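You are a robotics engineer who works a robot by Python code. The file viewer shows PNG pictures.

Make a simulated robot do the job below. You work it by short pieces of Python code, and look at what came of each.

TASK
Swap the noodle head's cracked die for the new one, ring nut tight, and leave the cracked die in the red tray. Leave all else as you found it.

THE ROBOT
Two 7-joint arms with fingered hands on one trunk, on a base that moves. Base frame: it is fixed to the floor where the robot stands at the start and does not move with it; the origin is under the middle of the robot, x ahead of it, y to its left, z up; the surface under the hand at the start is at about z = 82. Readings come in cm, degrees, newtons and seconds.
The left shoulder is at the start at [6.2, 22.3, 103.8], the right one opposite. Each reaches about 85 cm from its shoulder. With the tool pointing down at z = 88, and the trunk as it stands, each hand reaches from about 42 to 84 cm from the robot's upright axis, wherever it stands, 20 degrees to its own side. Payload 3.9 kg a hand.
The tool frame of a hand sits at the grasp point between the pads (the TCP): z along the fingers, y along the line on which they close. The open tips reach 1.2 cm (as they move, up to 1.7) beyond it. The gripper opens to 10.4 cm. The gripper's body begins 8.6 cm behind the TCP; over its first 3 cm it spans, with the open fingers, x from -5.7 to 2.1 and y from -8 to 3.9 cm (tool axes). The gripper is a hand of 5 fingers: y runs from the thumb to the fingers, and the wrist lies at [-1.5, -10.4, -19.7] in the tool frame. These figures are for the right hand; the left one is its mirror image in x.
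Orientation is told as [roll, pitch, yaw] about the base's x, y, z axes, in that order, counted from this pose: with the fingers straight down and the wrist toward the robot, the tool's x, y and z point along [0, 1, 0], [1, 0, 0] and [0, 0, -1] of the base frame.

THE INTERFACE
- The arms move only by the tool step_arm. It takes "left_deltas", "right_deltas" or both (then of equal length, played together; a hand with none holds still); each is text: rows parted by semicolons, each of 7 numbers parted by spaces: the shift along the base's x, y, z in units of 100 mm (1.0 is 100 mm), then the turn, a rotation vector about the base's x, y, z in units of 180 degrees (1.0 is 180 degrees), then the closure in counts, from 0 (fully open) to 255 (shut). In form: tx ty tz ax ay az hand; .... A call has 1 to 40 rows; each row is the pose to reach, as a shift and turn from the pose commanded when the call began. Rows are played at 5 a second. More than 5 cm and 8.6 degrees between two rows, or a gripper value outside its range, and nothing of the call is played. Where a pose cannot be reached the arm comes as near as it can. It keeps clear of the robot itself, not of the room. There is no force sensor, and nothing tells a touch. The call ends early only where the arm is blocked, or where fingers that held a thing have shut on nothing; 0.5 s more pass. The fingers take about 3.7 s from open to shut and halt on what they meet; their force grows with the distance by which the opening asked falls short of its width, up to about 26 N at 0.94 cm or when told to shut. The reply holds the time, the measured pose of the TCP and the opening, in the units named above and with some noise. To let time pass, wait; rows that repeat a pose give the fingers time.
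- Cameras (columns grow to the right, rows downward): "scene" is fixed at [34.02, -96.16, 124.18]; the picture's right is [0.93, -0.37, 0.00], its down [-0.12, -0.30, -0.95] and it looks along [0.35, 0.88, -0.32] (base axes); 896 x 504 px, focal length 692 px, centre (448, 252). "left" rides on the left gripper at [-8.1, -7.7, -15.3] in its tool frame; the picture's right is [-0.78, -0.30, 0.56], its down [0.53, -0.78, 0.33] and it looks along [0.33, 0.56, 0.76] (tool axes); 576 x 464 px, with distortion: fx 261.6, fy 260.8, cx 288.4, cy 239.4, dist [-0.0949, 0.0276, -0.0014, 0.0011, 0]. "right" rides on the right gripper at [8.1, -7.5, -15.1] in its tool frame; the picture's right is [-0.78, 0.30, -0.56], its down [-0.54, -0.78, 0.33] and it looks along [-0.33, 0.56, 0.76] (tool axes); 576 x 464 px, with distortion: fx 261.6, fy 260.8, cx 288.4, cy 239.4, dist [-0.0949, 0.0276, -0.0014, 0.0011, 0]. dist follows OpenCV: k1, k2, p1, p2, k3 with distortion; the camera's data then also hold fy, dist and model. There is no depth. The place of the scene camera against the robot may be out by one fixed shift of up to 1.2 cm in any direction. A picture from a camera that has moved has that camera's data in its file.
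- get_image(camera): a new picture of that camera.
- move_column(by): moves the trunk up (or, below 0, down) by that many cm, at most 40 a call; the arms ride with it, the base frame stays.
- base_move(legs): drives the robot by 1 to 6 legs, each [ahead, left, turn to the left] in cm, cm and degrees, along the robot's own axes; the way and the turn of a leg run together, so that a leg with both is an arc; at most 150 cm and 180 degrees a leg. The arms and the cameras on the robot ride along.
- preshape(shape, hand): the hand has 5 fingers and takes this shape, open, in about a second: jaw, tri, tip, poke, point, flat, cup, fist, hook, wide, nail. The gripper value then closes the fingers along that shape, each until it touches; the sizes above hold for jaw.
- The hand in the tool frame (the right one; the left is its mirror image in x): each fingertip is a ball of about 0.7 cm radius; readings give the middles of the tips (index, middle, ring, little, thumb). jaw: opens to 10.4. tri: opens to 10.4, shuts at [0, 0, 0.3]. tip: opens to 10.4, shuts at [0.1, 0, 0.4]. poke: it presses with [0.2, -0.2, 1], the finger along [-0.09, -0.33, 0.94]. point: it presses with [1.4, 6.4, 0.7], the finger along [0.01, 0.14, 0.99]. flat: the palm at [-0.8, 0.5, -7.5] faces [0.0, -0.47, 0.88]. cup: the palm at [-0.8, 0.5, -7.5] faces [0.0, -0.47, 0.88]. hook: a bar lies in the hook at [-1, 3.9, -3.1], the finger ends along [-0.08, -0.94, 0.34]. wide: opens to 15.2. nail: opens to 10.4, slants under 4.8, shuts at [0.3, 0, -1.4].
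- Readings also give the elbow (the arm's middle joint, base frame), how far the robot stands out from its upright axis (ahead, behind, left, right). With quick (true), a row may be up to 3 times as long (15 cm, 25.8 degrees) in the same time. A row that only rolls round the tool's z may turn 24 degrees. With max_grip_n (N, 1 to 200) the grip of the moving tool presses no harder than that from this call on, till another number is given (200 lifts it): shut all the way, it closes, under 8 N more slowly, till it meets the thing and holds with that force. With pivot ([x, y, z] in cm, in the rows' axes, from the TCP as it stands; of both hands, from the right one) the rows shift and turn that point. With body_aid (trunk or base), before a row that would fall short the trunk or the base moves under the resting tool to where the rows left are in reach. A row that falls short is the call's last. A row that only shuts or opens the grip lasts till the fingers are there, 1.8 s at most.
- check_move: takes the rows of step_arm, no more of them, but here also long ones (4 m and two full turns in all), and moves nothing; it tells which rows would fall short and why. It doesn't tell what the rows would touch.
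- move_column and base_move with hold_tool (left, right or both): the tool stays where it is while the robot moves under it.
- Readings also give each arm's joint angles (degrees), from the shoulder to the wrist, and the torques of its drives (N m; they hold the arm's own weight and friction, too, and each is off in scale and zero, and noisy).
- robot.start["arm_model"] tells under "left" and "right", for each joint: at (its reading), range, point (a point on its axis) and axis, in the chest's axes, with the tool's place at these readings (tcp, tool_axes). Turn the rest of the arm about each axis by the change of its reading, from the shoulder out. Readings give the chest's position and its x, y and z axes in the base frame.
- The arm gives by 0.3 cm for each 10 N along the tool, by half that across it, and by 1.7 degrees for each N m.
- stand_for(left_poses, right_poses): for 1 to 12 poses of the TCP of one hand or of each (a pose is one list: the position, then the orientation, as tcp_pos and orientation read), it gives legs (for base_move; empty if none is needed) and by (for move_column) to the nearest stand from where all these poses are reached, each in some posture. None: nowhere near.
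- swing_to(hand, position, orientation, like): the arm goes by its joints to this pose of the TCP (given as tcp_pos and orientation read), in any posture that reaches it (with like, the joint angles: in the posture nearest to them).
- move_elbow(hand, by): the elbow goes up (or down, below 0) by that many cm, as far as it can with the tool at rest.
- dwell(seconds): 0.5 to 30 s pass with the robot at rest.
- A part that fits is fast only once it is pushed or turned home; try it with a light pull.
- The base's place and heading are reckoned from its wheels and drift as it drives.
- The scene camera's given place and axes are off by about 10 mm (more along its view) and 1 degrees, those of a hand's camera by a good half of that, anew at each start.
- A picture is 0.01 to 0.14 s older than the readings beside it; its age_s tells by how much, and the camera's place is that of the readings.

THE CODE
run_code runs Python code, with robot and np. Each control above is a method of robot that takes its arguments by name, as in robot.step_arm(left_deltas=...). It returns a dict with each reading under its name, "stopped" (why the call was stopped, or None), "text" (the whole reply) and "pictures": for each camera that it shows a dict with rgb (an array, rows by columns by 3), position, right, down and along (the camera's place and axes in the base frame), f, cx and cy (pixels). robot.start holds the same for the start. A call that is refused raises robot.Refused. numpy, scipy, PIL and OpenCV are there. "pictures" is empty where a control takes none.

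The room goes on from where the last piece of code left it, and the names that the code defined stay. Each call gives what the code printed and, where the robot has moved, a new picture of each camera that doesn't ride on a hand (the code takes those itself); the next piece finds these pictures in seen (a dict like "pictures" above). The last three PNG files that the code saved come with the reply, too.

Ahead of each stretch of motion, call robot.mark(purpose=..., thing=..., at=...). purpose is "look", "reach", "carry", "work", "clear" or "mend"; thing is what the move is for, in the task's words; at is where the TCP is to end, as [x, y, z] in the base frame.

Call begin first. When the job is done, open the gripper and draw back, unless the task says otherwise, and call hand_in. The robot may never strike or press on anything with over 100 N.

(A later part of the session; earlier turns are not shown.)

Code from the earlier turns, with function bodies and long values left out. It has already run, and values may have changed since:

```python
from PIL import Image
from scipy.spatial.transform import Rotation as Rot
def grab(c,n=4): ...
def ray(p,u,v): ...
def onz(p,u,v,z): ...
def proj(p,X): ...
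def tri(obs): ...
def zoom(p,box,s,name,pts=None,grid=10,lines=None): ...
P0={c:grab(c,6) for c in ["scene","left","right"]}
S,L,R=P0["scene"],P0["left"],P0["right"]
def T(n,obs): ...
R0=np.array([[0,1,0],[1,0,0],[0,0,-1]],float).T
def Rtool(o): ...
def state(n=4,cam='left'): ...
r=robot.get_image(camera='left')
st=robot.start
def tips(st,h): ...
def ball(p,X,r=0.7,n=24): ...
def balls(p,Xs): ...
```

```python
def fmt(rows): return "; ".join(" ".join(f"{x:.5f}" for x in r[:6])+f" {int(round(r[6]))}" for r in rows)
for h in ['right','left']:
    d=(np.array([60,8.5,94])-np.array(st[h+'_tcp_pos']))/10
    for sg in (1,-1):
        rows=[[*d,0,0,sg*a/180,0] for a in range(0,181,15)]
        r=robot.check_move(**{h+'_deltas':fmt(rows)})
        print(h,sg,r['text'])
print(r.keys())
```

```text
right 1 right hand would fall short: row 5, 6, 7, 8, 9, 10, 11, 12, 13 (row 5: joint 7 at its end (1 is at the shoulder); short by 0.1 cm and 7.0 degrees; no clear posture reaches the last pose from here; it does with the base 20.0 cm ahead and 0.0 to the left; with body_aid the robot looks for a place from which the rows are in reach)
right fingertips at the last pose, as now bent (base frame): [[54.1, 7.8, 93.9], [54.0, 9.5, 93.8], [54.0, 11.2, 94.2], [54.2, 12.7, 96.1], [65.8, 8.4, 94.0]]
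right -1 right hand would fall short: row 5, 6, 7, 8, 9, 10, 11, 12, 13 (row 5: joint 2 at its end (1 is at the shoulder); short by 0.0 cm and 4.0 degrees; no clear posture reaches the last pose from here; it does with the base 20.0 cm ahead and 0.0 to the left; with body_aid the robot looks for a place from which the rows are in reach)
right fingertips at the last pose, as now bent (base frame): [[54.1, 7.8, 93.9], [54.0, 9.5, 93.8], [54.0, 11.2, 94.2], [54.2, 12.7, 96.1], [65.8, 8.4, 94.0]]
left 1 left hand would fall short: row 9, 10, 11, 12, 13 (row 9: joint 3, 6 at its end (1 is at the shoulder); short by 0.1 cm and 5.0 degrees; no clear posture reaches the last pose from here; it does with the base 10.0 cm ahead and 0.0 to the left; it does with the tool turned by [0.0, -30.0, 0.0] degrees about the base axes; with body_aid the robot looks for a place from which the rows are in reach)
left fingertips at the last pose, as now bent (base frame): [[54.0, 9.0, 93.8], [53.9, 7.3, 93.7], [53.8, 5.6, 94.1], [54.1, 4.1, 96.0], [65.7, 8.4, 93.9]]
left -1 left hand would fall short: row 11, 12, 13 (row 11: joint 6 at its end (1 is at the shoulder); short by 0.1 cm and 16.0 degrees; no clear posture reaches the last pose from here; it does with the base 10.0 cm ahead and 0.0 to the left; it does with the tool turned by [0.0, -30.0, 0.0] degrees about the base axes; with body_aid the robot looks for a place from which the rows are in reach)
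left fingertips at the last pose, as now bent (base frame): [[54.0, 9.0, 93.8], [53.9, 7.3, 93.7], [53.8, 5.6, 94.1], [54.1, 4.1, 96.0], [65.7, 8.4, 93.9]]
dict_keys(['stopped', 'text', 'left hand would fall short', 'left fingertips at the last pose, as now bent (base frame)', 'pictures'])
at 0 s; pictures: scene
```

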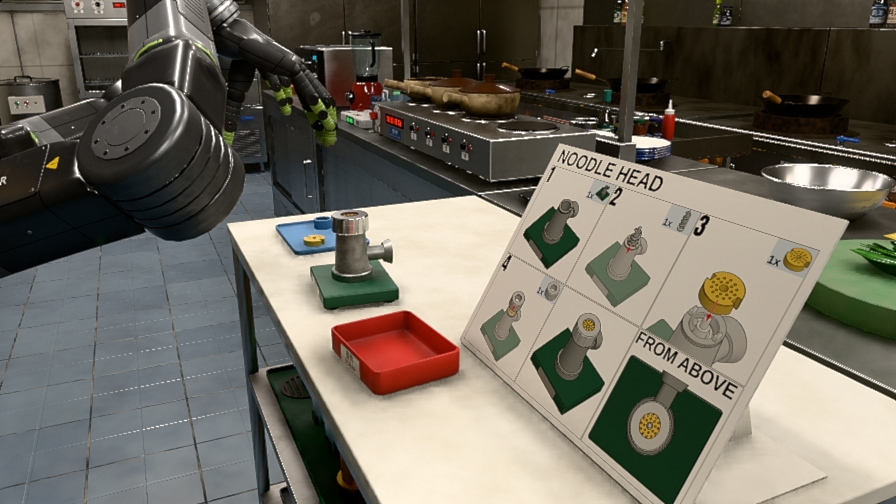

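```python
for z in [85]:
    print([onz(R,u,v,z) for u,v in [(234,229),(299,260),(287,317),(213,289)]])
print(T("sheet",[(L,545,72.5),(R,268.5,231.5)]),T("sheet",[(L,545,72.5),(R,268.5,231.5),(S,466.5,334.5)]))
def chk(h,poses,p0=None,y0=0):
    p0=np.array(st[h+'_tcp_pos']) if p0 is None else p0
    rows=[[*((np.array(p[:3])-p0)/10),0,0,(p[3]-y0)/180,0] for p in poses]
    print(robot.check_move(**{h+'_deltas':fmt(rows)})['text'])
chk('right',[[60,8.5,98,0],[60,8.5,94,0],[60,8.5,99,0],[55,-20,99,0],[55,-20,84,0]])
chk('right',[[60,8.5,98,20],[58.5,35,90,38],[58.5,35,83.5,38]])
print(robot.stand_for(right_poses=[[58.5,35,83.5,0,0,38]])['text'])
```

```text
[array([63.62, -9.83, 85.  ]), array([ 65.87, -24.57,  85.  ]), array([ 53.95, -26.  ,  85.  ]), array([ 51.98, -11.44,  85.  ])]
sheet [ 69.02 -16.73  83.05] [0.14 0.14]
sheet [ 68.81 -16.66  83.06] [0.31 0.04 0.33]
[ 69.02 -16.73  83.05] [ 68.81 -16.66  83.06]
every row is in reach
right fingertips at the last pose, as now bent (base frame): [[60.7, -19.5, 83.9], [60.8, -21.2, 83.8], [60.8, -22.9, 84.2], [60.6, -24.4, 86.1], [49.0, -20.1, 84.0]]
right hand would fall short: row 2, 3 (row 2: the arm would meet the robot's body; short by 11.4 cm and 7.0 degrees; no clear posture reaches the last pose from here; it does with the base 7.1 cm ahead and 7.1 to the left; with body_aid the robot looks for a place from which the rows are in reach)
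right fingertips at the last pose, as now bent (base frame): [[62.6, 38.9, 83.4], [63.8, 37.7, 83.3], [64.8, 36.3, 83.7], [65.6, 35.0, 85.6], [53.8, 31.3, 83.5]]
legs: [[15.0, 15.0, 0.0]]
by: 0.0
at 0 s; pictures: scene
```

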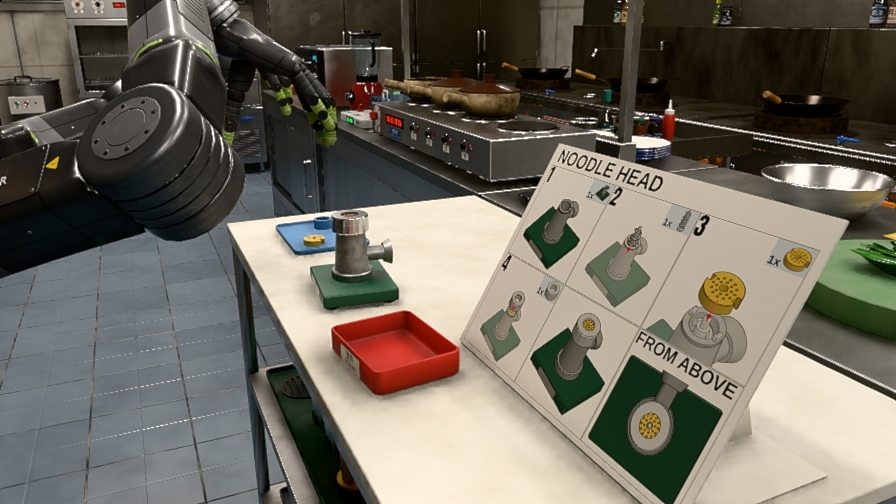

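```python
CMD={h:dict(p=np.array(st[h+'_tcp_pos'],float),yaw=0.0,g=0) for h in ['left','right']}
LOG=[]
def show(r,hs):
    print('t',r['time'],'stopped:',r['stopped'])
    for h in hs:
        print(h,'pos',r[h+'_tcp_pos'],'ori',r[h+'_orientation'],'gap',r[h+'_finger_gap'],'| cmd',CMD[h]['p'],CMD[h]['yaw'],CMD[h]['g'])
        print('  tips',r[h+'_fingertips']);print('  q',r[h+'_joint angles'],'tau',r[h+'_joint torques'],'elbow',r[h+'_elbow'],'chest',r['chest position'])
def path(h,wps,v=3.5,w=8.0,blend=0.0,n=None,ease=True):
    """wps: list of [x,y,z,yaw,g]; gives absolute rows along a smooth path"""
    c=CMD[h];W=np.array([[*c['p'],c['yaw'],c['g']]]+[list(x) for x in wps],float)
    d=np.maximum(np.maximum(np.linalg.norm(np.diff(W[:,:3],axis=0),axis=1)/v,np.abs(np.diff(W[:,3]))/w),1e-3)
    s=np.r_[0,np.cumsum(d)];ss=np.linspace(0,s[-1],801)
    D=np.stack([np.interp(ss,s,W[:,k]) for k in range(5)],1)
    if blend>0:
        m=min(int(blend/s[-1]*800),790)
        E=np.vstack([2*D[0]-D[m:0:-1],D,2*D[-1]-D[-2:-m-2:-1]]);k=np.hanning(2*m+1);k/=k.sum()
        D=np.stack([np.convolve(E[:,j],k,'valid') for j in range(5)],1)
    if n is None: n=int(np.ceil(s[-1]+(1.6 if ease else 0)))
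    wt=np.ones(n)
    if ease and n>=4: wt[0]=wt[-1]=.4;wt[1]=wt[-2]=.8
    t=np.cumsum(wt)/wt.sum()*s[-1]
    return np.stack([np.interp(t,ss,D[:,k]) for k in range(5)],1)
def torows(h,A):
    c=CMD[h];return [[*((a[:3]-c['p'])/10),0,0,(a[3]-c['yaw'])/180,a[4]] for a in np.array(A,float)]
def play(check=False,quiet=False,**kw):
    global last
    hs=[h for h in ('left','right') if h in kw];A={h:np.array(kw.pop(h),float) for h in hs}
    args={h+'_deltas':fmt(torows(h,A[h])) for h in hs}
    if check:
        print(robot.check_move(**args)['text']);return
    r=robot.step_arm(**args,**kw)
    for h in hs: CMD[h]=dict(p=A[h][-1,:3].copy(),yaw=float(A[h][-1,3]),g=int(round(A[h][-1,4])))
    last=r;LOG.append(({h:dict(CMD[h]) for h in CMD},{k:v for k,v in r.items() if k!='pictures'}))
    if r['stopped']: print(r['text'])
    if not quiet: show(r,hs)
    return r
A=path('left',[[59,9.5,104,-85,40],[60,8.5,100,-110,40]],blend=2)
print(len(A));play(check=True,left=A)
robot.mark(purpose="reach",thing="ring nut",at=[60,8.5,94])
r=robot.preshape(shape="tri",hand="left");show(r,['left'])
r=play(left=A)
P1={c:grab(c,6) for c in ["scene","left","right"]};st1=r
Image.fromarray(np.hstack([P1["left"]["rgb"],P1["right"]["rgb"]])).resize((1728,696),Image.LANCZOS).save("c.png")
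```

```text
16
every row is in reach
left fingertips at the last pose, as now bent (base frame): [[57.3, 3.2, 99.8], [58.8, 2.5, 99.7], [60.4, 1.8, 100.1], [61.9, 1.6, 102.0], [61.8, 14.0, 99.9]]
t 0.9 stopped: None
left pos [47.41, 23.91, 110.26] ori [-0.1, 0.1, -0.1] gap 10.19 | cmd [ 47.43  23.89 110.29] 0.0 0
  tips [[-0.82, 5.81, 0.25], [0.95, 5.96, 0.45], [2.48, -0.74, -4.99], [3.63, -0.94, -5.52], [-0.02, -5.84, 0.19]]
  q [109.3, 47.3, -47.1, 107.9, 77.3, -115.3, 50.7] tau [11.85, -0.8, 4.65, -1.2, -0.55, 0.46, -0.01] elbow [29.22, 45.24, 108.62] chest [2.5, 0.03, 104.43]
t 5.2 stopped: None
left pos [59.89, 8.31, 99.95] ori [-0.1, -0.1, -110.0] gap 8.96 | cmd [ 60.    8.5 100. ] -109.99999999999999 40
  tips [[-0.82, 5.15, 0.35], [0.75, 5.1, 0.34], [2.48, -0.72, -5.52], [3.73, -0.82, -6.14], [-0.02, -5.17, 0.28]]
  q [106.3, 11.7, -58.0, 39.2, 105.6, -107.3, -71.5] tau [17.79, 0.35, 4.37, 2.85, 0.78, 0.17, 0.1] elbow [38.22, 27.53, 107.98] chest [2.67, 0.07, 104.35]
at 5 s; pictures: scene, c.png
```

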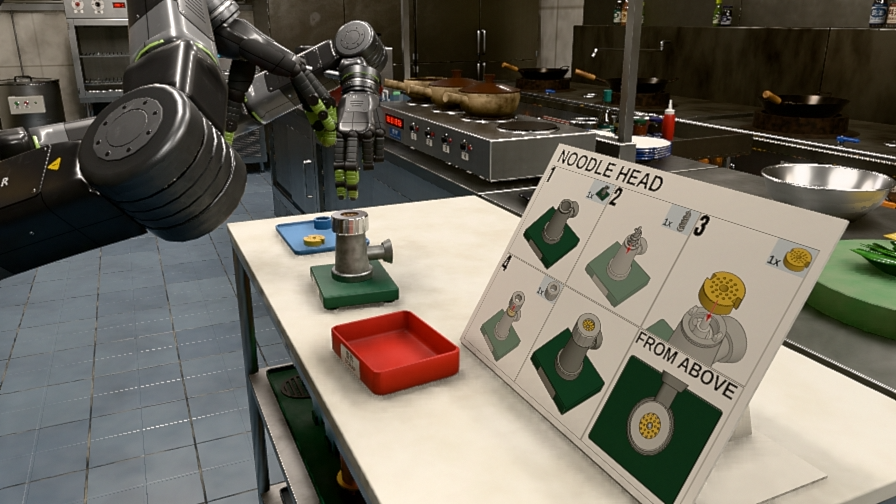

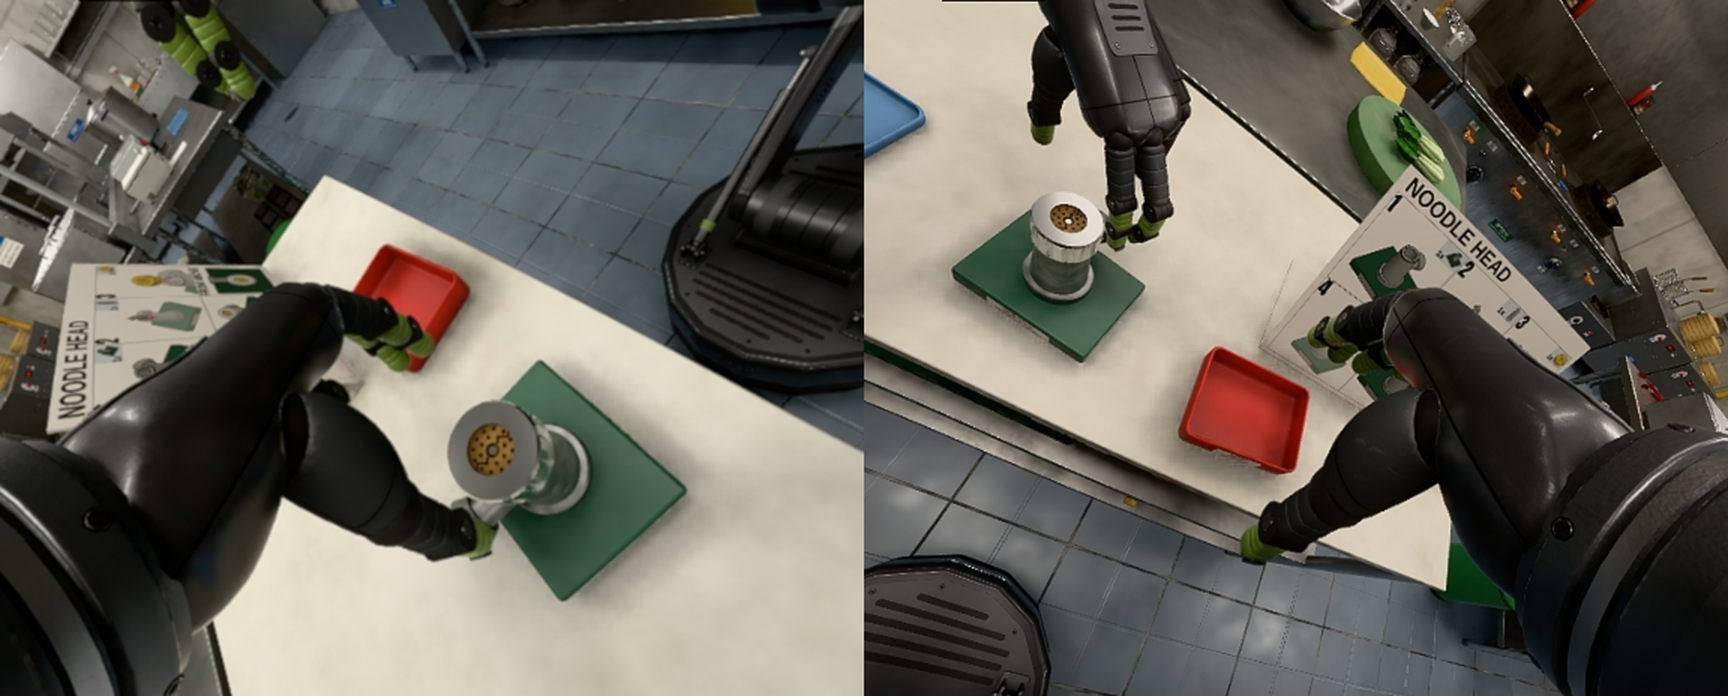

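```python
L1,R1,S1=P1['left'],P1['right'],P1['scene']
zoom(L1,(280,230,470,410),6,"a.png")
zoom(L1,(200,105,330,260),7,"b.png",balls(L1,tips(st1,'left')[[0,1,4]]))
a=zoom(S1,(320,160,390,240),8,None,balls(S1,tips(st1,'left')[[0,1,4]]))
b=zoom(R1,(100,70,210,176),6,None,balls(R1,tips(st1,'left')[[0,1,4]]))
def hcat(ims,name):
    W=sum(i.width for i in ims);H=max(i.height for i in ims);o=Image.new('RGB',(W,H));x=0
    for i in ims:o.paste(i,(x,0));x+=i.width
    o.save(name)
hcat([a,b],"c.png")
for p in (L,L1,R,R1): print(p['position'],p['along'])
for i in range(4): print(robot.get_image(camera='left')['pictures']['left']['position'])
```

```text
[ 39.75  15.72 125.48] [ 0.55  0.33 -0.76]
[ 54.79  18.26 115.23] [ 0.12 -0.64 -0.76]
[ 38.81  -2.64 126.09] [ 0.55 -0.33 -0.76]
[ 38.85  -2.84 125.95] [ 0.55 -0.33 -0.76]
[ 54.79  18.26 115.23]
[ 54.79  18.26 115.23]
[ 54.79  18.26 115.23]
[ 54.79  18.26 115.23]
at 5 s; pictures: a.png, b.png, c.png
```

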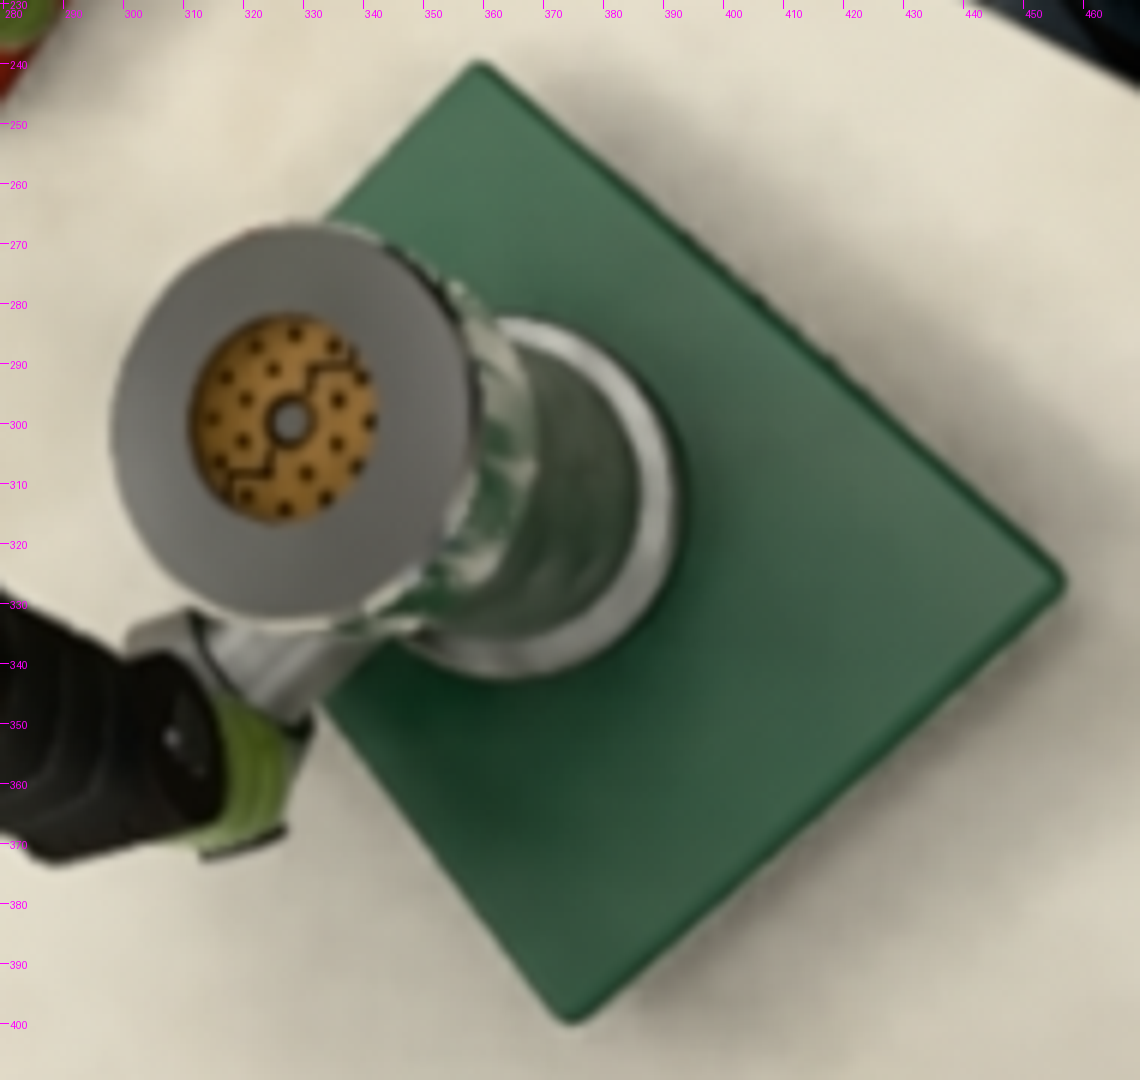

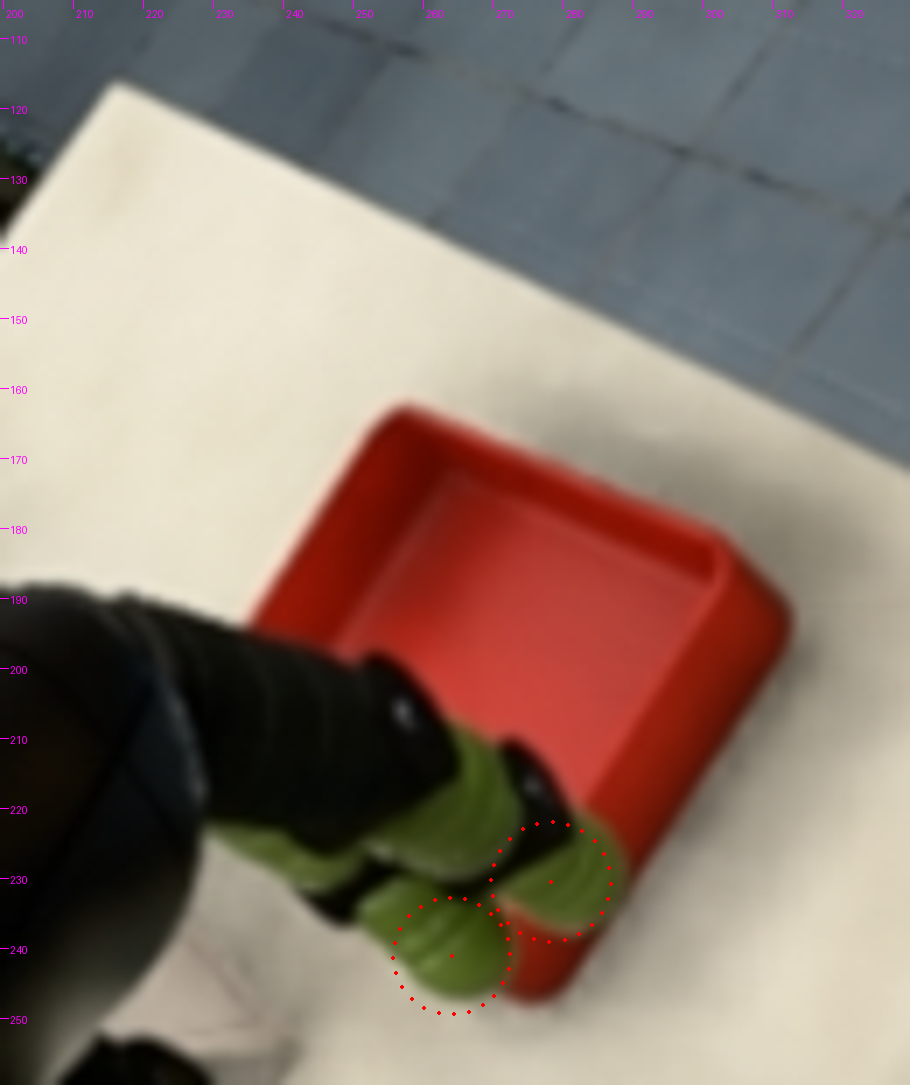

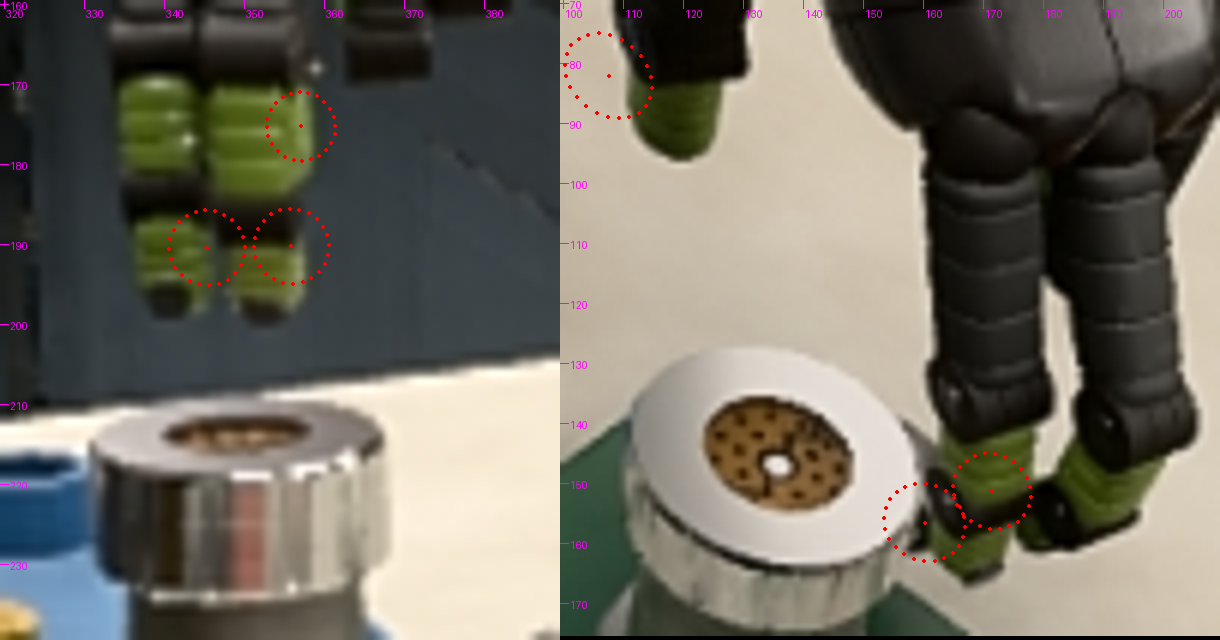

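```python
from scipy.optimize import least_squares
def corr(p,m):
    Rm=np.stack([p['right'],p['down'],p['along']],1)
    U,_,Vt=np.linalg.svd(Rm);Rm=U@Vt
    q=dict(p);q['position']=np.array(p['position'])+Rm@m[:3]
    Rn=Rm@Rot.from_rotvec(np.radians(m[3:6])).as_matrix()
    q['right'],q['down'],q['along']=Rn.T
    return q
PIC={'L0':('left',L),'R0':('right',R),'S0':('scene',S),'L1':('left',L1),'R1':('right',R1)}
OBS=[('pin','L0',418.2,167.8,.3),('pin','R0',136,147.4,.3),('pin','L1',327.8,299.6,.3),('pin','R1',135.8,146.9,.3),
('hole','L0',417.8,166.0,.4),('hole','R0',136.2,145.7,.4),('hole','S0',349,213.8,.4),('hole','L1',326.6,299,.4),
('FL','L0',405.5,255,1),('FL','R0',58.8,179.5,1),('FL','S0',310,266,1),('FL','L1',456,326.5,1),
('FR','L0',500.5,205,1),('FR','R0',146,238,1),('FR','S0',324.5,297.5,1),('FR','L1',359,240.5,1),
('BR','L0',452.3,152.7,1),('BR','R0',186.8,190.5,1),('BR','S0',398,288,1),
('BL','L0',373,201,1),('BL','L1',374.3,399,1),
('tabR','L1',216.2,116,.7),('tabR','R0',387.5,393.5,1.5),
('sheet','L0',545,72.5,.7),('sheet','R0',268.5,231.5,.7),('sheet','S0',463.5,338,.7)]
t0l,t0r,t1l=tips(st,'left'),tips(st,'right'),tips(st1,'left')
FIX=[(t1l[0],'L1',279,229,1.5),(t1l[1],'L1',264.5,239.5,1.5),(t0l[0],'L0',275,222.5,1.5),(t0l[1],'L0',260.5,233.7,1.5),(t0l[2],'L0',243,241.5,1.5),
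(t0l[4],'L0',318.5,369,3),(t0r[4],'R0',262.5,362.5,3),(t0r[0],'R0',302.7,223.5,1.5),(t0r[1],'R0',316.5,233.7,1.5),(t0r[2],'R0',332.5,241.5,1.5),
(t1l[0],'S0',341,194,1),(t1l[1],'S0',352.5,194.5,1),(t0l[1],'S0',285.5,110,1.5),(t0r[1],'S0',329,139.5,1.5),
(t1l[4],'R1',118.5,89,2),(t1l[0],'R1',167,160.5,2)]
MOUNT={c:np.zeros(6) for c in('left','right','scene')}
def BA(extra=None,verbose=True):
    global MOUNT,LM,CP
    cams=['left','right','scene'];pk=[k for k in PIC if PIC[k][0]!='scene'];names=sorted({o[0] for o in OBS})
    X0=[tri([(corr(PIC[o[1]][1],MOUNT[PIC[o[1]][0]]),o[2],o[3]) for o in OBS if o[0]==n])[0] for n in names]
    x0=np.r_[np.concatenate([MOUNT[c] for c in cams]),np.zeros(6*len(pk)),np.ravel(X0)]
    def unpack(x):
        M={c:x[6*i:6*i+6] for i,c in enumerate(cams)};N={k:x[18+6*i:24+6*i] for i,k in enumerate(pk)}
        X=dict(zip(names,x[18+6*len(pk):].reshape(-1,3)))
        C={k:corr(PIC[k][1],M[PIC[k][0]]+N.get(k,0)) for k in PIC}
        return M,N,X,C
    def f(x):
        M,N,X,C=unpack(x);r=[]
        for n,k,u,v,s in OBS: r+=list((proj(C[k],X[n])[0]-[u,v])/s)
        for Y,k,u,v,s in FIX: r+=list((proj(C[k],Y)[0]-[u,v])/s)
        for c in cams: r+=list(M[c]/(1.0 if c=='scene' else .5))
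        for k in pk: r+=list(N[k]/[.04,.04,.04,.08,.08,.08])
        r+=list((X['pin'][:2]-X['hole'][:2])/.03)
        r+=[(X[a][2]-X['FL'][2])/.05 for a in('FR','BR','BL')]
        if extra: r+=extra(X)
        return np.array(r)
    s=least_squares(f,x0,loss='soft_l1');MOUNT,N,LM,CP=unpack(s.x)
    sd=np.sqrt(np.diag(np.linalg.inv(s.jac.T@s.jac)))
    if verbose:
        for i,c in enumerate(cams):print(c,MOUNT[c],sd[6*i:6*i+6])
        for i,n in enumerate(names):print(n,LM[n],sd[18+6*len(pk)+3*i:][:3])
        r=f(s.x);print('cost',s.cost,len(r)-len(s.x))
        for i,o in enumerate(OBS+FIX):
            if np.abs(r[2*i:2*i+2]).max()>1.5: print('  big',o,r[2*i:2*i+2]*o[4])
BA()
```

```text
left [-0.04  0.08 -0.3  -0.18 -0.08  0.59] [0.12 0.14 0.15 0.33 0.25 0.21]
right [-0.27  0.12 -1.41 -0.01  0.01  0.05] [0.15 0.16 0.18 0.32 0.28 0.19]
scene [-0.41 -0.18  0.32  0.23  0.48 -0.01] [0.59 0.59 0.81 0.33 0.32 0.3 ]
BL [65.75 15.82 84.3 ] [0.15 0.14 0.19]
BR [64.99  1.29 84.3 ] [0.16 0.15 0.19]
FL [54.28 16.52 84.3 ] [0.1  0.1  0.18]
FR [53.44  1.95 84.29] [0.1  0.11 0.18]
hole [59.56  8.91 95.03] [0.06 0.06 0.11]
pin [59.57  8.9  94.69] [0.06 0.06 0.12]
sheet [ 68.53 -16.56  82.97] [0.18 0.18 0.23]
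tabR [ 49.29 -60.67  82.12] [0.37 1.64 0.97]
cost 8.183020610635579 65
at 5 s; pictures: none, as the robot has not moved
```

```python
def circ(c,r,z,n=48):
    t=np.linspace(0,2*np.pi,n,endpoint=False);return np.stack([c[0]+r*np.cos(t),c[1]+r*np.sin(t),z+0*t],1)
AX=LM['hole'][:2].copy()
M=np.vstack([circ(AX,2.9,94.95),circ(AX,2.9,92.5),circ(AX,1.5,95.03),circ(AX,3.3,85.2)])
zoom(L1,(280,250,410,360),8,"a.png",proj(CP['L1'],M))
zoom(S,(320,200,400,290),10,"b.png",proj(CP['S0'],M))
print(onz(CP['L0'],302,289.5,83.7),tri([(CP['L0'],302,289.5),(CP['S0'],313.7,237.2)]))
print('blue',[onz(CP['S0'],u,v,82.7) for u,v in[(274,224),(295,251),(370,241)]],[onz(CP['L0'],u,v,82.7) for u,v in[(307,235),(340,298)]],onz(CP['S0'],322.5,226.5,82.4))
print('red',[onz(CP['R0'],u,v,85.2) for u,v in [(234,229),(299,260),(287,317),(213,289)]])
```

```text
[58.6 35.4 83.7] (array([58.74, 35.48, 83.53]), [np.float64(0.05831016837672318), np.float64(0.05831016837673174)])
blue [array([53.39, 50.9 , 82.7 ]), array([54.19, 30.77, 82.7 ]), array([69.17, 31.58, 82.7 ])] [array([68.94, 30.41, 82.7 ]), array([53.93, 29.58, 82.7 ])] [62.86 46.19 82.4 ]
red [array([63.09, -9.4 , 85.2 ]), array([ 65.36, -24.39,  85.2 ]), array([ 53.23, -25.83,  85.2 ]), array([ 51.25, -11.02,  85.2 ])]
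at 5 s; pictures: a.png, b.png
```

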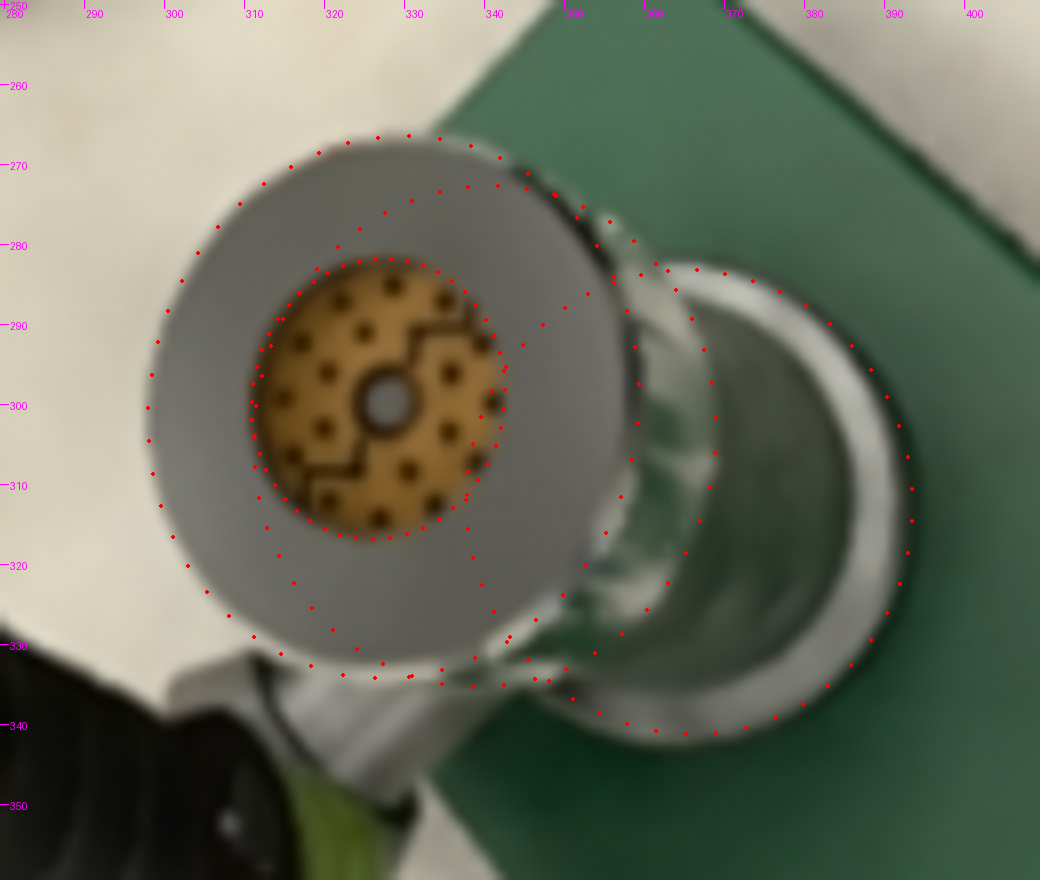

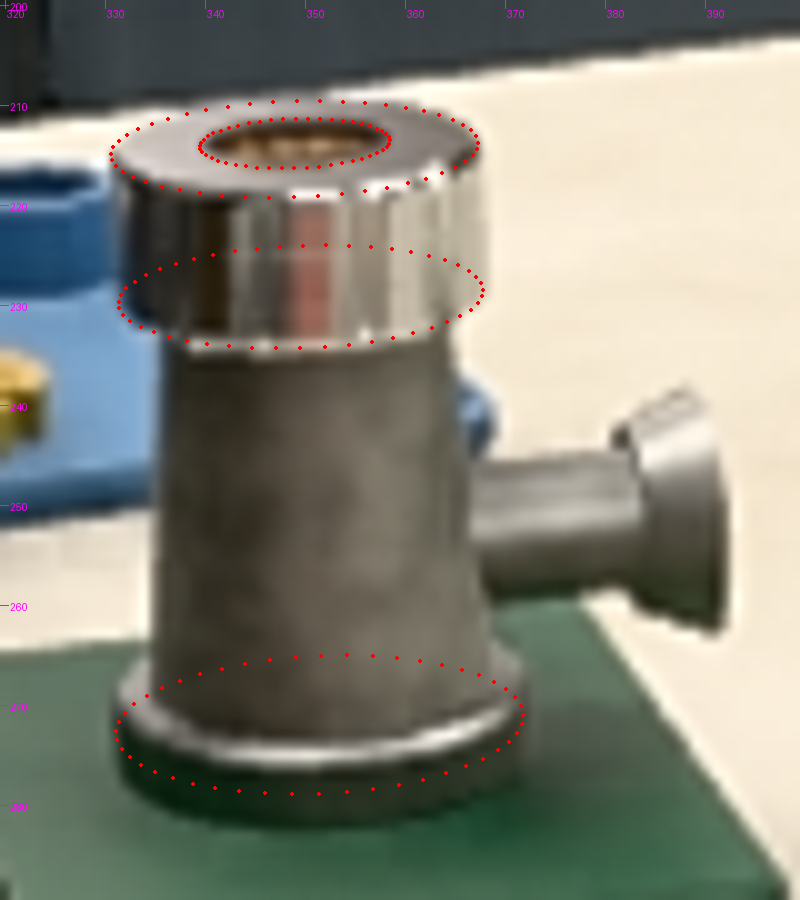

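```python
CMD['left']['p']=np.array([59.89,8.31,99.95])
print(st1['right_tcp_pos'],st1['robot x, y, heading'])
A=path('left',[[AX[0],AX[1],97.5,-110,50],[AX[0],AX[1],94.1,-110,70]],v=1.8)
A=np.vstack([A,[*AX,94.1,-110,255],[*AX,94.1,-110,255]])
r=play(left=A)
def snap(n=4):
    return {c:grab(c,n) for c in ["scene","left","right"]}
def C(P,c): return corr(P[c],MOUNT[c])
def view(P,name="a.png",M=None,lb=(240,200,380,380)):
    f=lambda c:None if M is None else proj(C(P,c),M)
    hcat([zoom(P['left'],lb,4,None,f('left'),20),zoom(P['scene'],(300,175,410,319),5,None,f('scene'),20),zoom(P['right'],(50,70,200,250),4,None,f('right'),20)],name)
P2=snap();st2=r
NUT=np.vstack([circ(AX,2.9,94.95,24),circ(AX,1.5,95.03,16),[LM[k] for k in('FL','FR','BL','BR')]])
view(P2,M=NUT)
```

```text
[46.36, -10.7, 110.76] [-0.01, -0.23, -0.2]
t 9.2 stopped: None
left pos [59.63, 9.15, 94.16] ori [-0.2, -0.1, -110.0] gap 4.61 | cmd [59.56  8.91 94.1 ] -110.0 255
  tips [[-0.88, 3.25, 0.45], [0.91, 3.46, 0.34], [2.48, -0.63, -6.42], [3.74, -0.56, -7.03], [0.03, -3.18, 0.31]]
  q [98.4, 16.2, -57.5, 48.7, 103.9, -103.2, -70.9] tau [18.58, -0.09, 4.79, 2.76, 0.8, 0.46, 0.08] elbow [38.3, 29.96, 103.36] chest [2.66, 0.1, 104.35]
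at 9 s; pictures: scene, a.png
```

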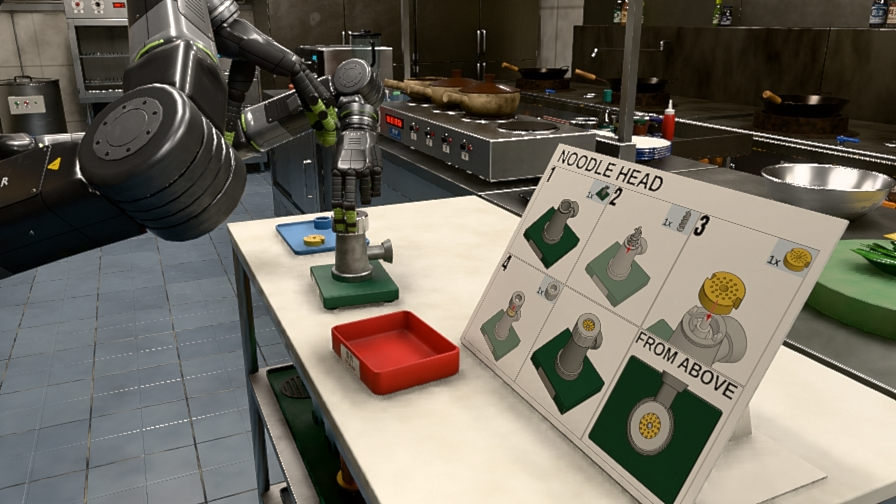

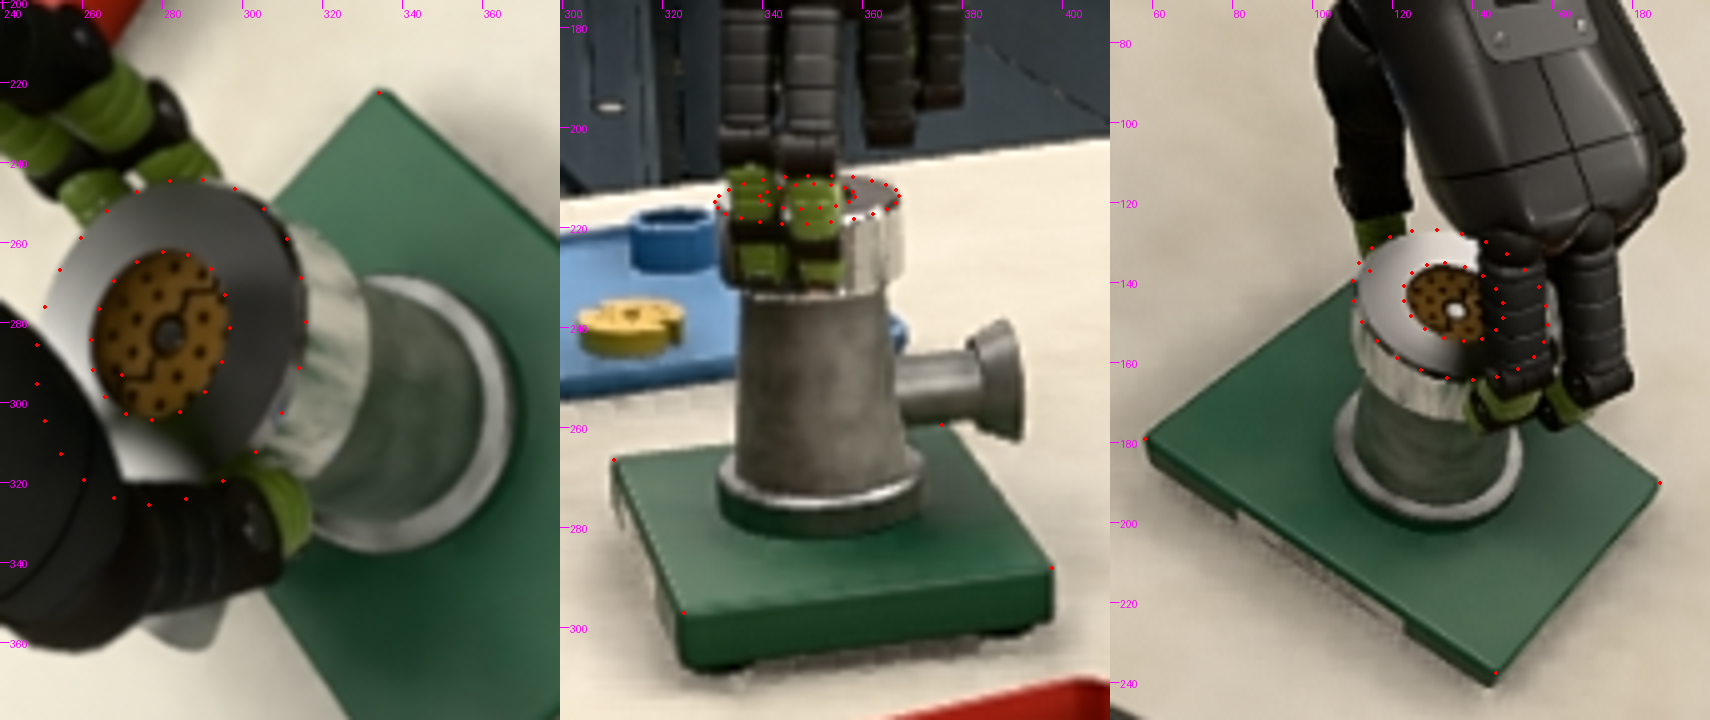

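```python
CMD['left']['p']=CMD['left']['p']+[0.11,0.19,0.05]
robot.mark(purpose="work",thing="ring nut",at=[*AX,94.1])
A=[[59.6,9.0,94.15,y,255] for y in(-106,-100,-93,-86,-80)]
r=play(left=A)
P3=snap();st3=r
view(P3,M=NUT)
```

```text
t 10.7 stopped: None
left pos [59.37, 9.05, 94.1] ori [-0.2, 0.1, -79.9] gap 4.51 | cmd [59.6   9.   94.15] -80.0 255
  tips [[-0.83, 3.19, 0.45], [0.91, 3.43, 0.43], [2.5, -0.38, -6.54], [3.74, -0.56, -7.03], [0.11, -3.14, 0.25]]
  q [94.7, 26.7, -58.3, 71.1, 97.5, -85.9, -36.2] tau [16.82, -0.2, 5.74, 2.42, 0.67, 0.68, 0.13] elbow [36.35, 35.42, 101.53] chest [2.54, 0.04, 104.42]
at 11 s; pictures: scene, a.png
```

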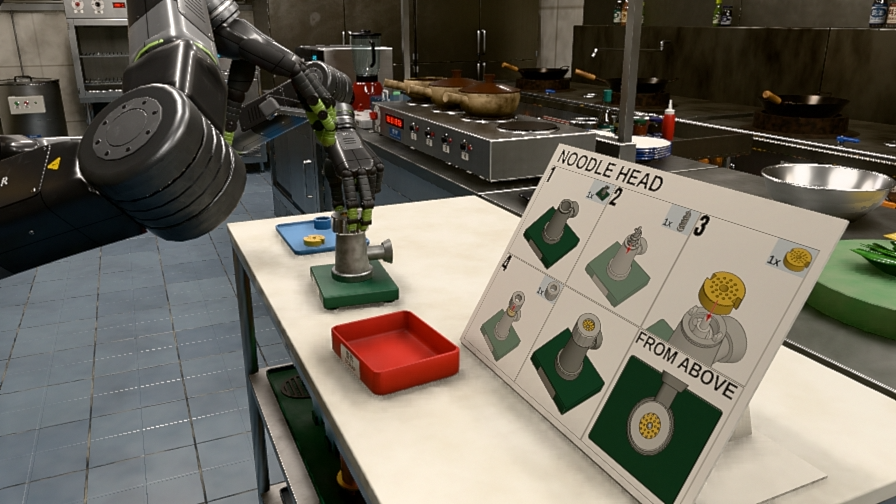

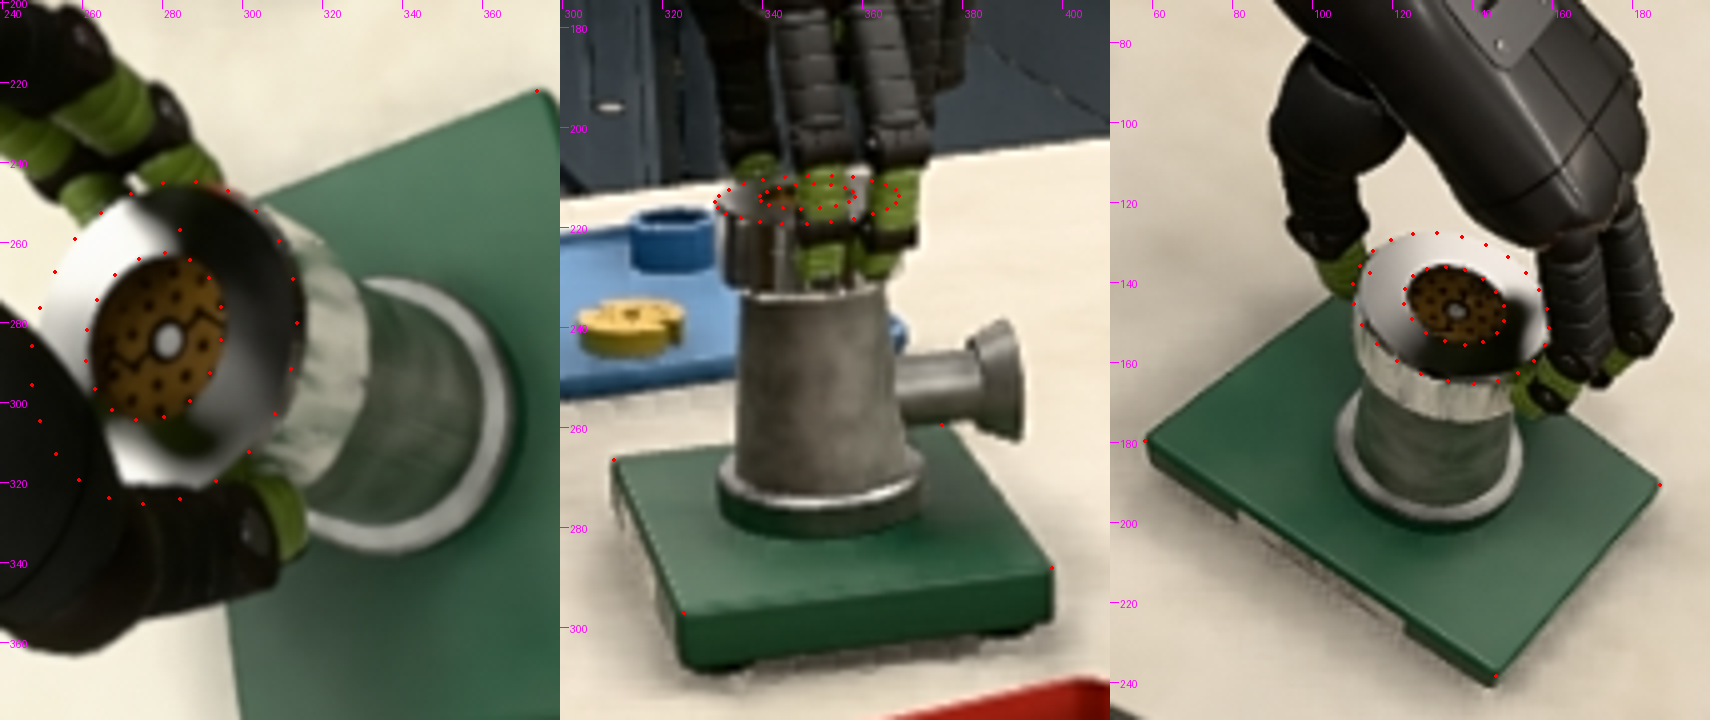

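```python
AXc=np.array([59.55,8.92])
def onax(yaw,z,g,off=0.12): 
    return [AXc[0]-off*np.cos(np.radians(yaw)),AXc[1]-off*np.sin(np.radians(yaw)),z,yaw,g]
def stroke(y1,z1,g=255,w=8.3):
    A=path('left',[[*CMD['left']['p'][:2],z1,y1,g]],w=w)
    return np.array([onax(a[3],a[2],g) for a in A])
A=stroke(115,94.3);print(A[:,3]);play(check=True,left=A)
```

```text
[-76.8  -70.41 -62.42 -54.43 -46.43 -38.44 -30.45 -22.46 -14.47  -6.48   1.52   9.51  17.5   25.49  33.48  41.48  49.47  57.46  65.45  73.44  81.43
  89.43  97.42 105.41 111.8  115.  ]
every row is in reach
left fingertips at the last pose, as now bent (base frame): [[58.9, 12.0, 94.0], [57.2, 11.4, 94.0], [57.3, 7.3, 101.0], [56.3, 6.6, 101.4], [60.7, 5.8, 94.1]]
at 11 s; pictures: scene
```

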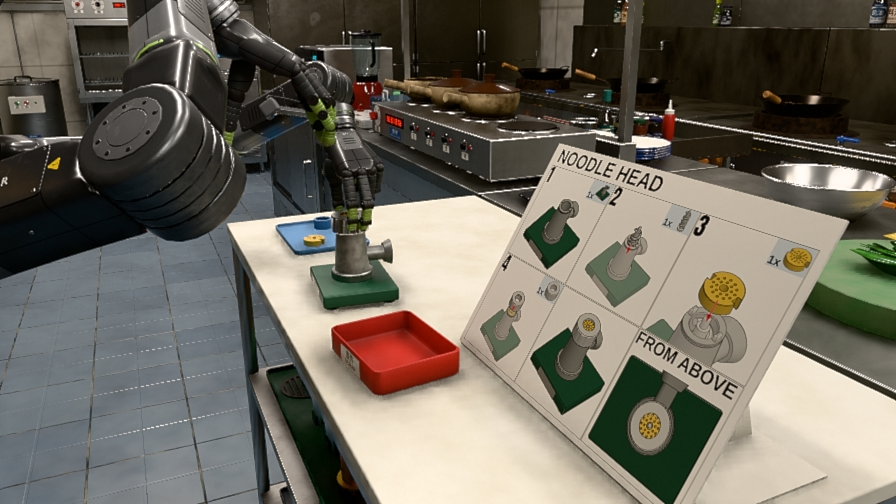

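```python
r=play(left=stroke(90,94.33))
P4=snap();st4=r
view(P4,M=NUT)
```

```text
t 15.7 stopped: None
left pos [59.68, 8.66, 94.32] ori [-0.4, -0.4, 90.1] gap 4.48 | cmd [59.55  8.8  94.33] 90.0 255
  tips [[-1.01, 3.35, 0.41], [0.82, 3.39, 0.37], [2.5, -0.38, -6.54], [3.74, -0.56, -7.03], [-0.26, -3.23, 0.32]]
  q [121.6, 0.3, -109.5, 55.6, 92.7, -115.0, 135.9] tau [18.55, 0.9, 4.73, -2.11, 0.22, -1.85, -0.13] elbow [37.24, 20.71, 115.12] chest [2.76, -0.05, 104.49]
at 16 s; pictures: scene, a.png
```

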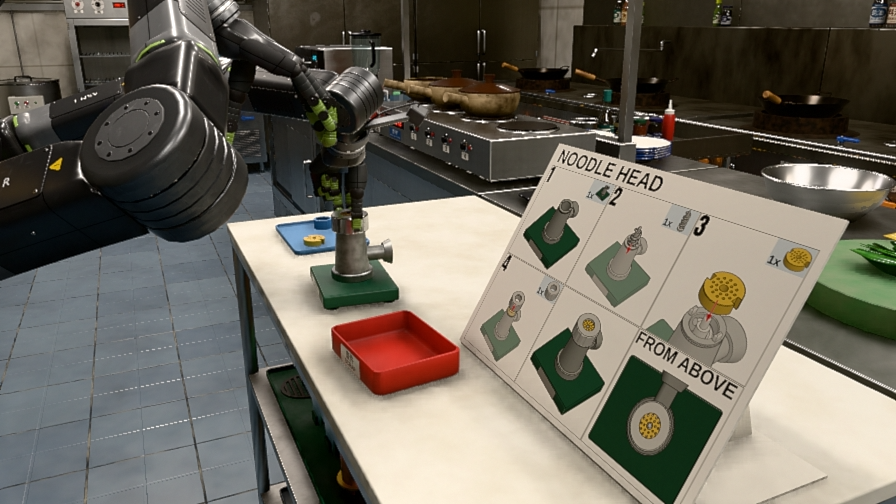

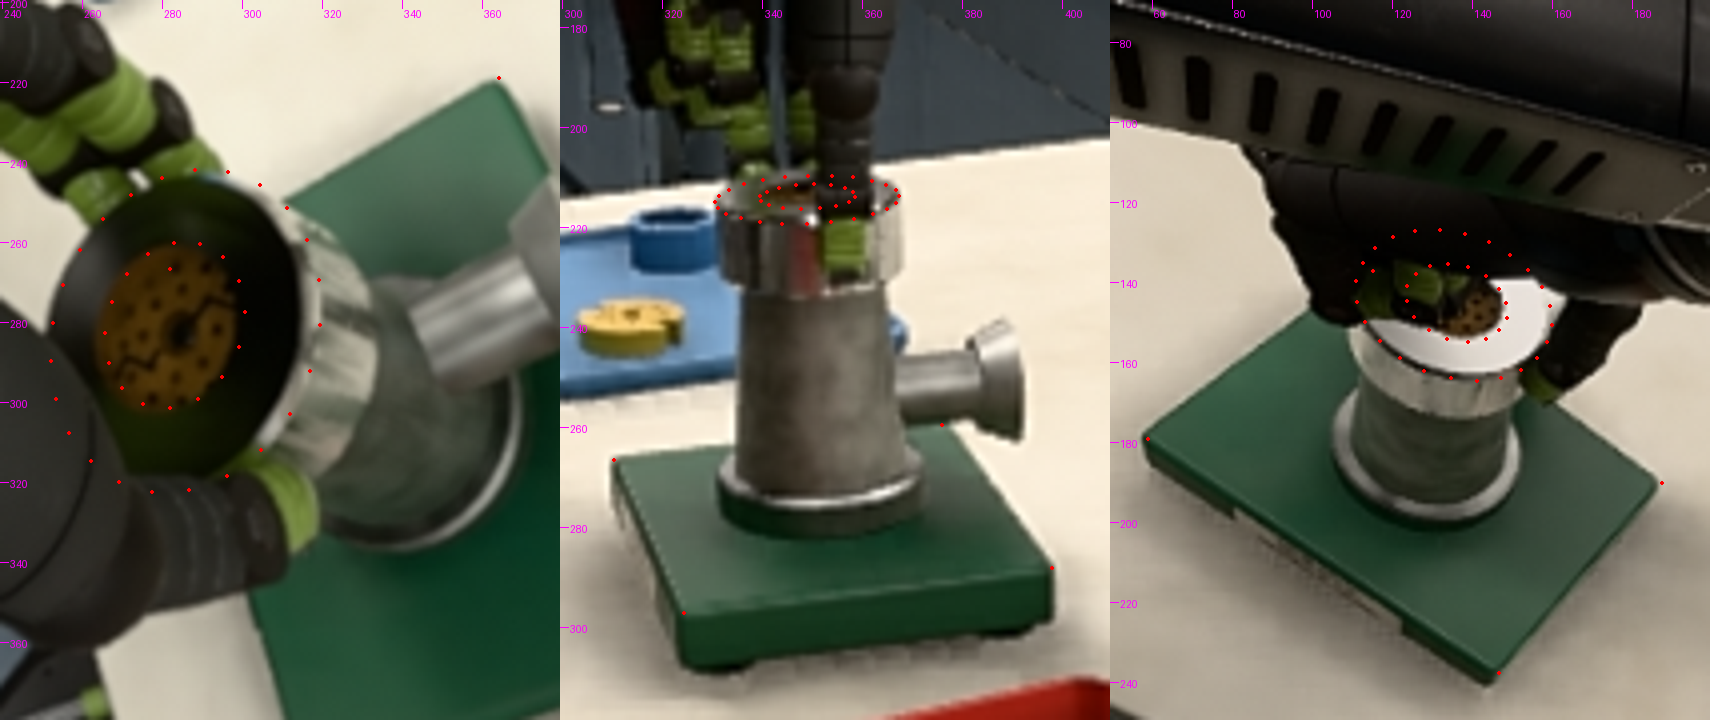

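```python
r=play(left=[onax(90,94.55,255),onax(90,94.75,255)])
P5=snap();st5=r
hcat([zoom(P['scene'],(325,200,375,250),11,None) for P in (P1,P4,P5)],"a.png")
hcat([zoom(P['left'],(245,230,345,340),6,None) for P in (P2,P4,P5)],"b.png")
```

```text
t 16.5 stopped: None
left pos [59.61, 8.79, 94.42] ori [-0.3, 0.0, 90.1] gap 4.5 | cmd [59.55  8.8  94.75] 90.0 255
  tips [[-1.01, 3.35, 0.41], [0.82, 3.39, 0.37], [2.5, -0.38, -6.54], [3.74, -0.56, -7.03], [-0.26, -3.23, 0.32]]
  q [121.8, 0.6, -109.1, 56.0, 92.9, -115.1, 136.3] tau [21.79, 0.55, 5.97, -1.67, 0.03, -2.55, -0.06] elbow [37.09, 21.09, 115.22] chest [2.9, -0.03, 104.36]
at 16 s; pictures: scene, a.png, b.png
```

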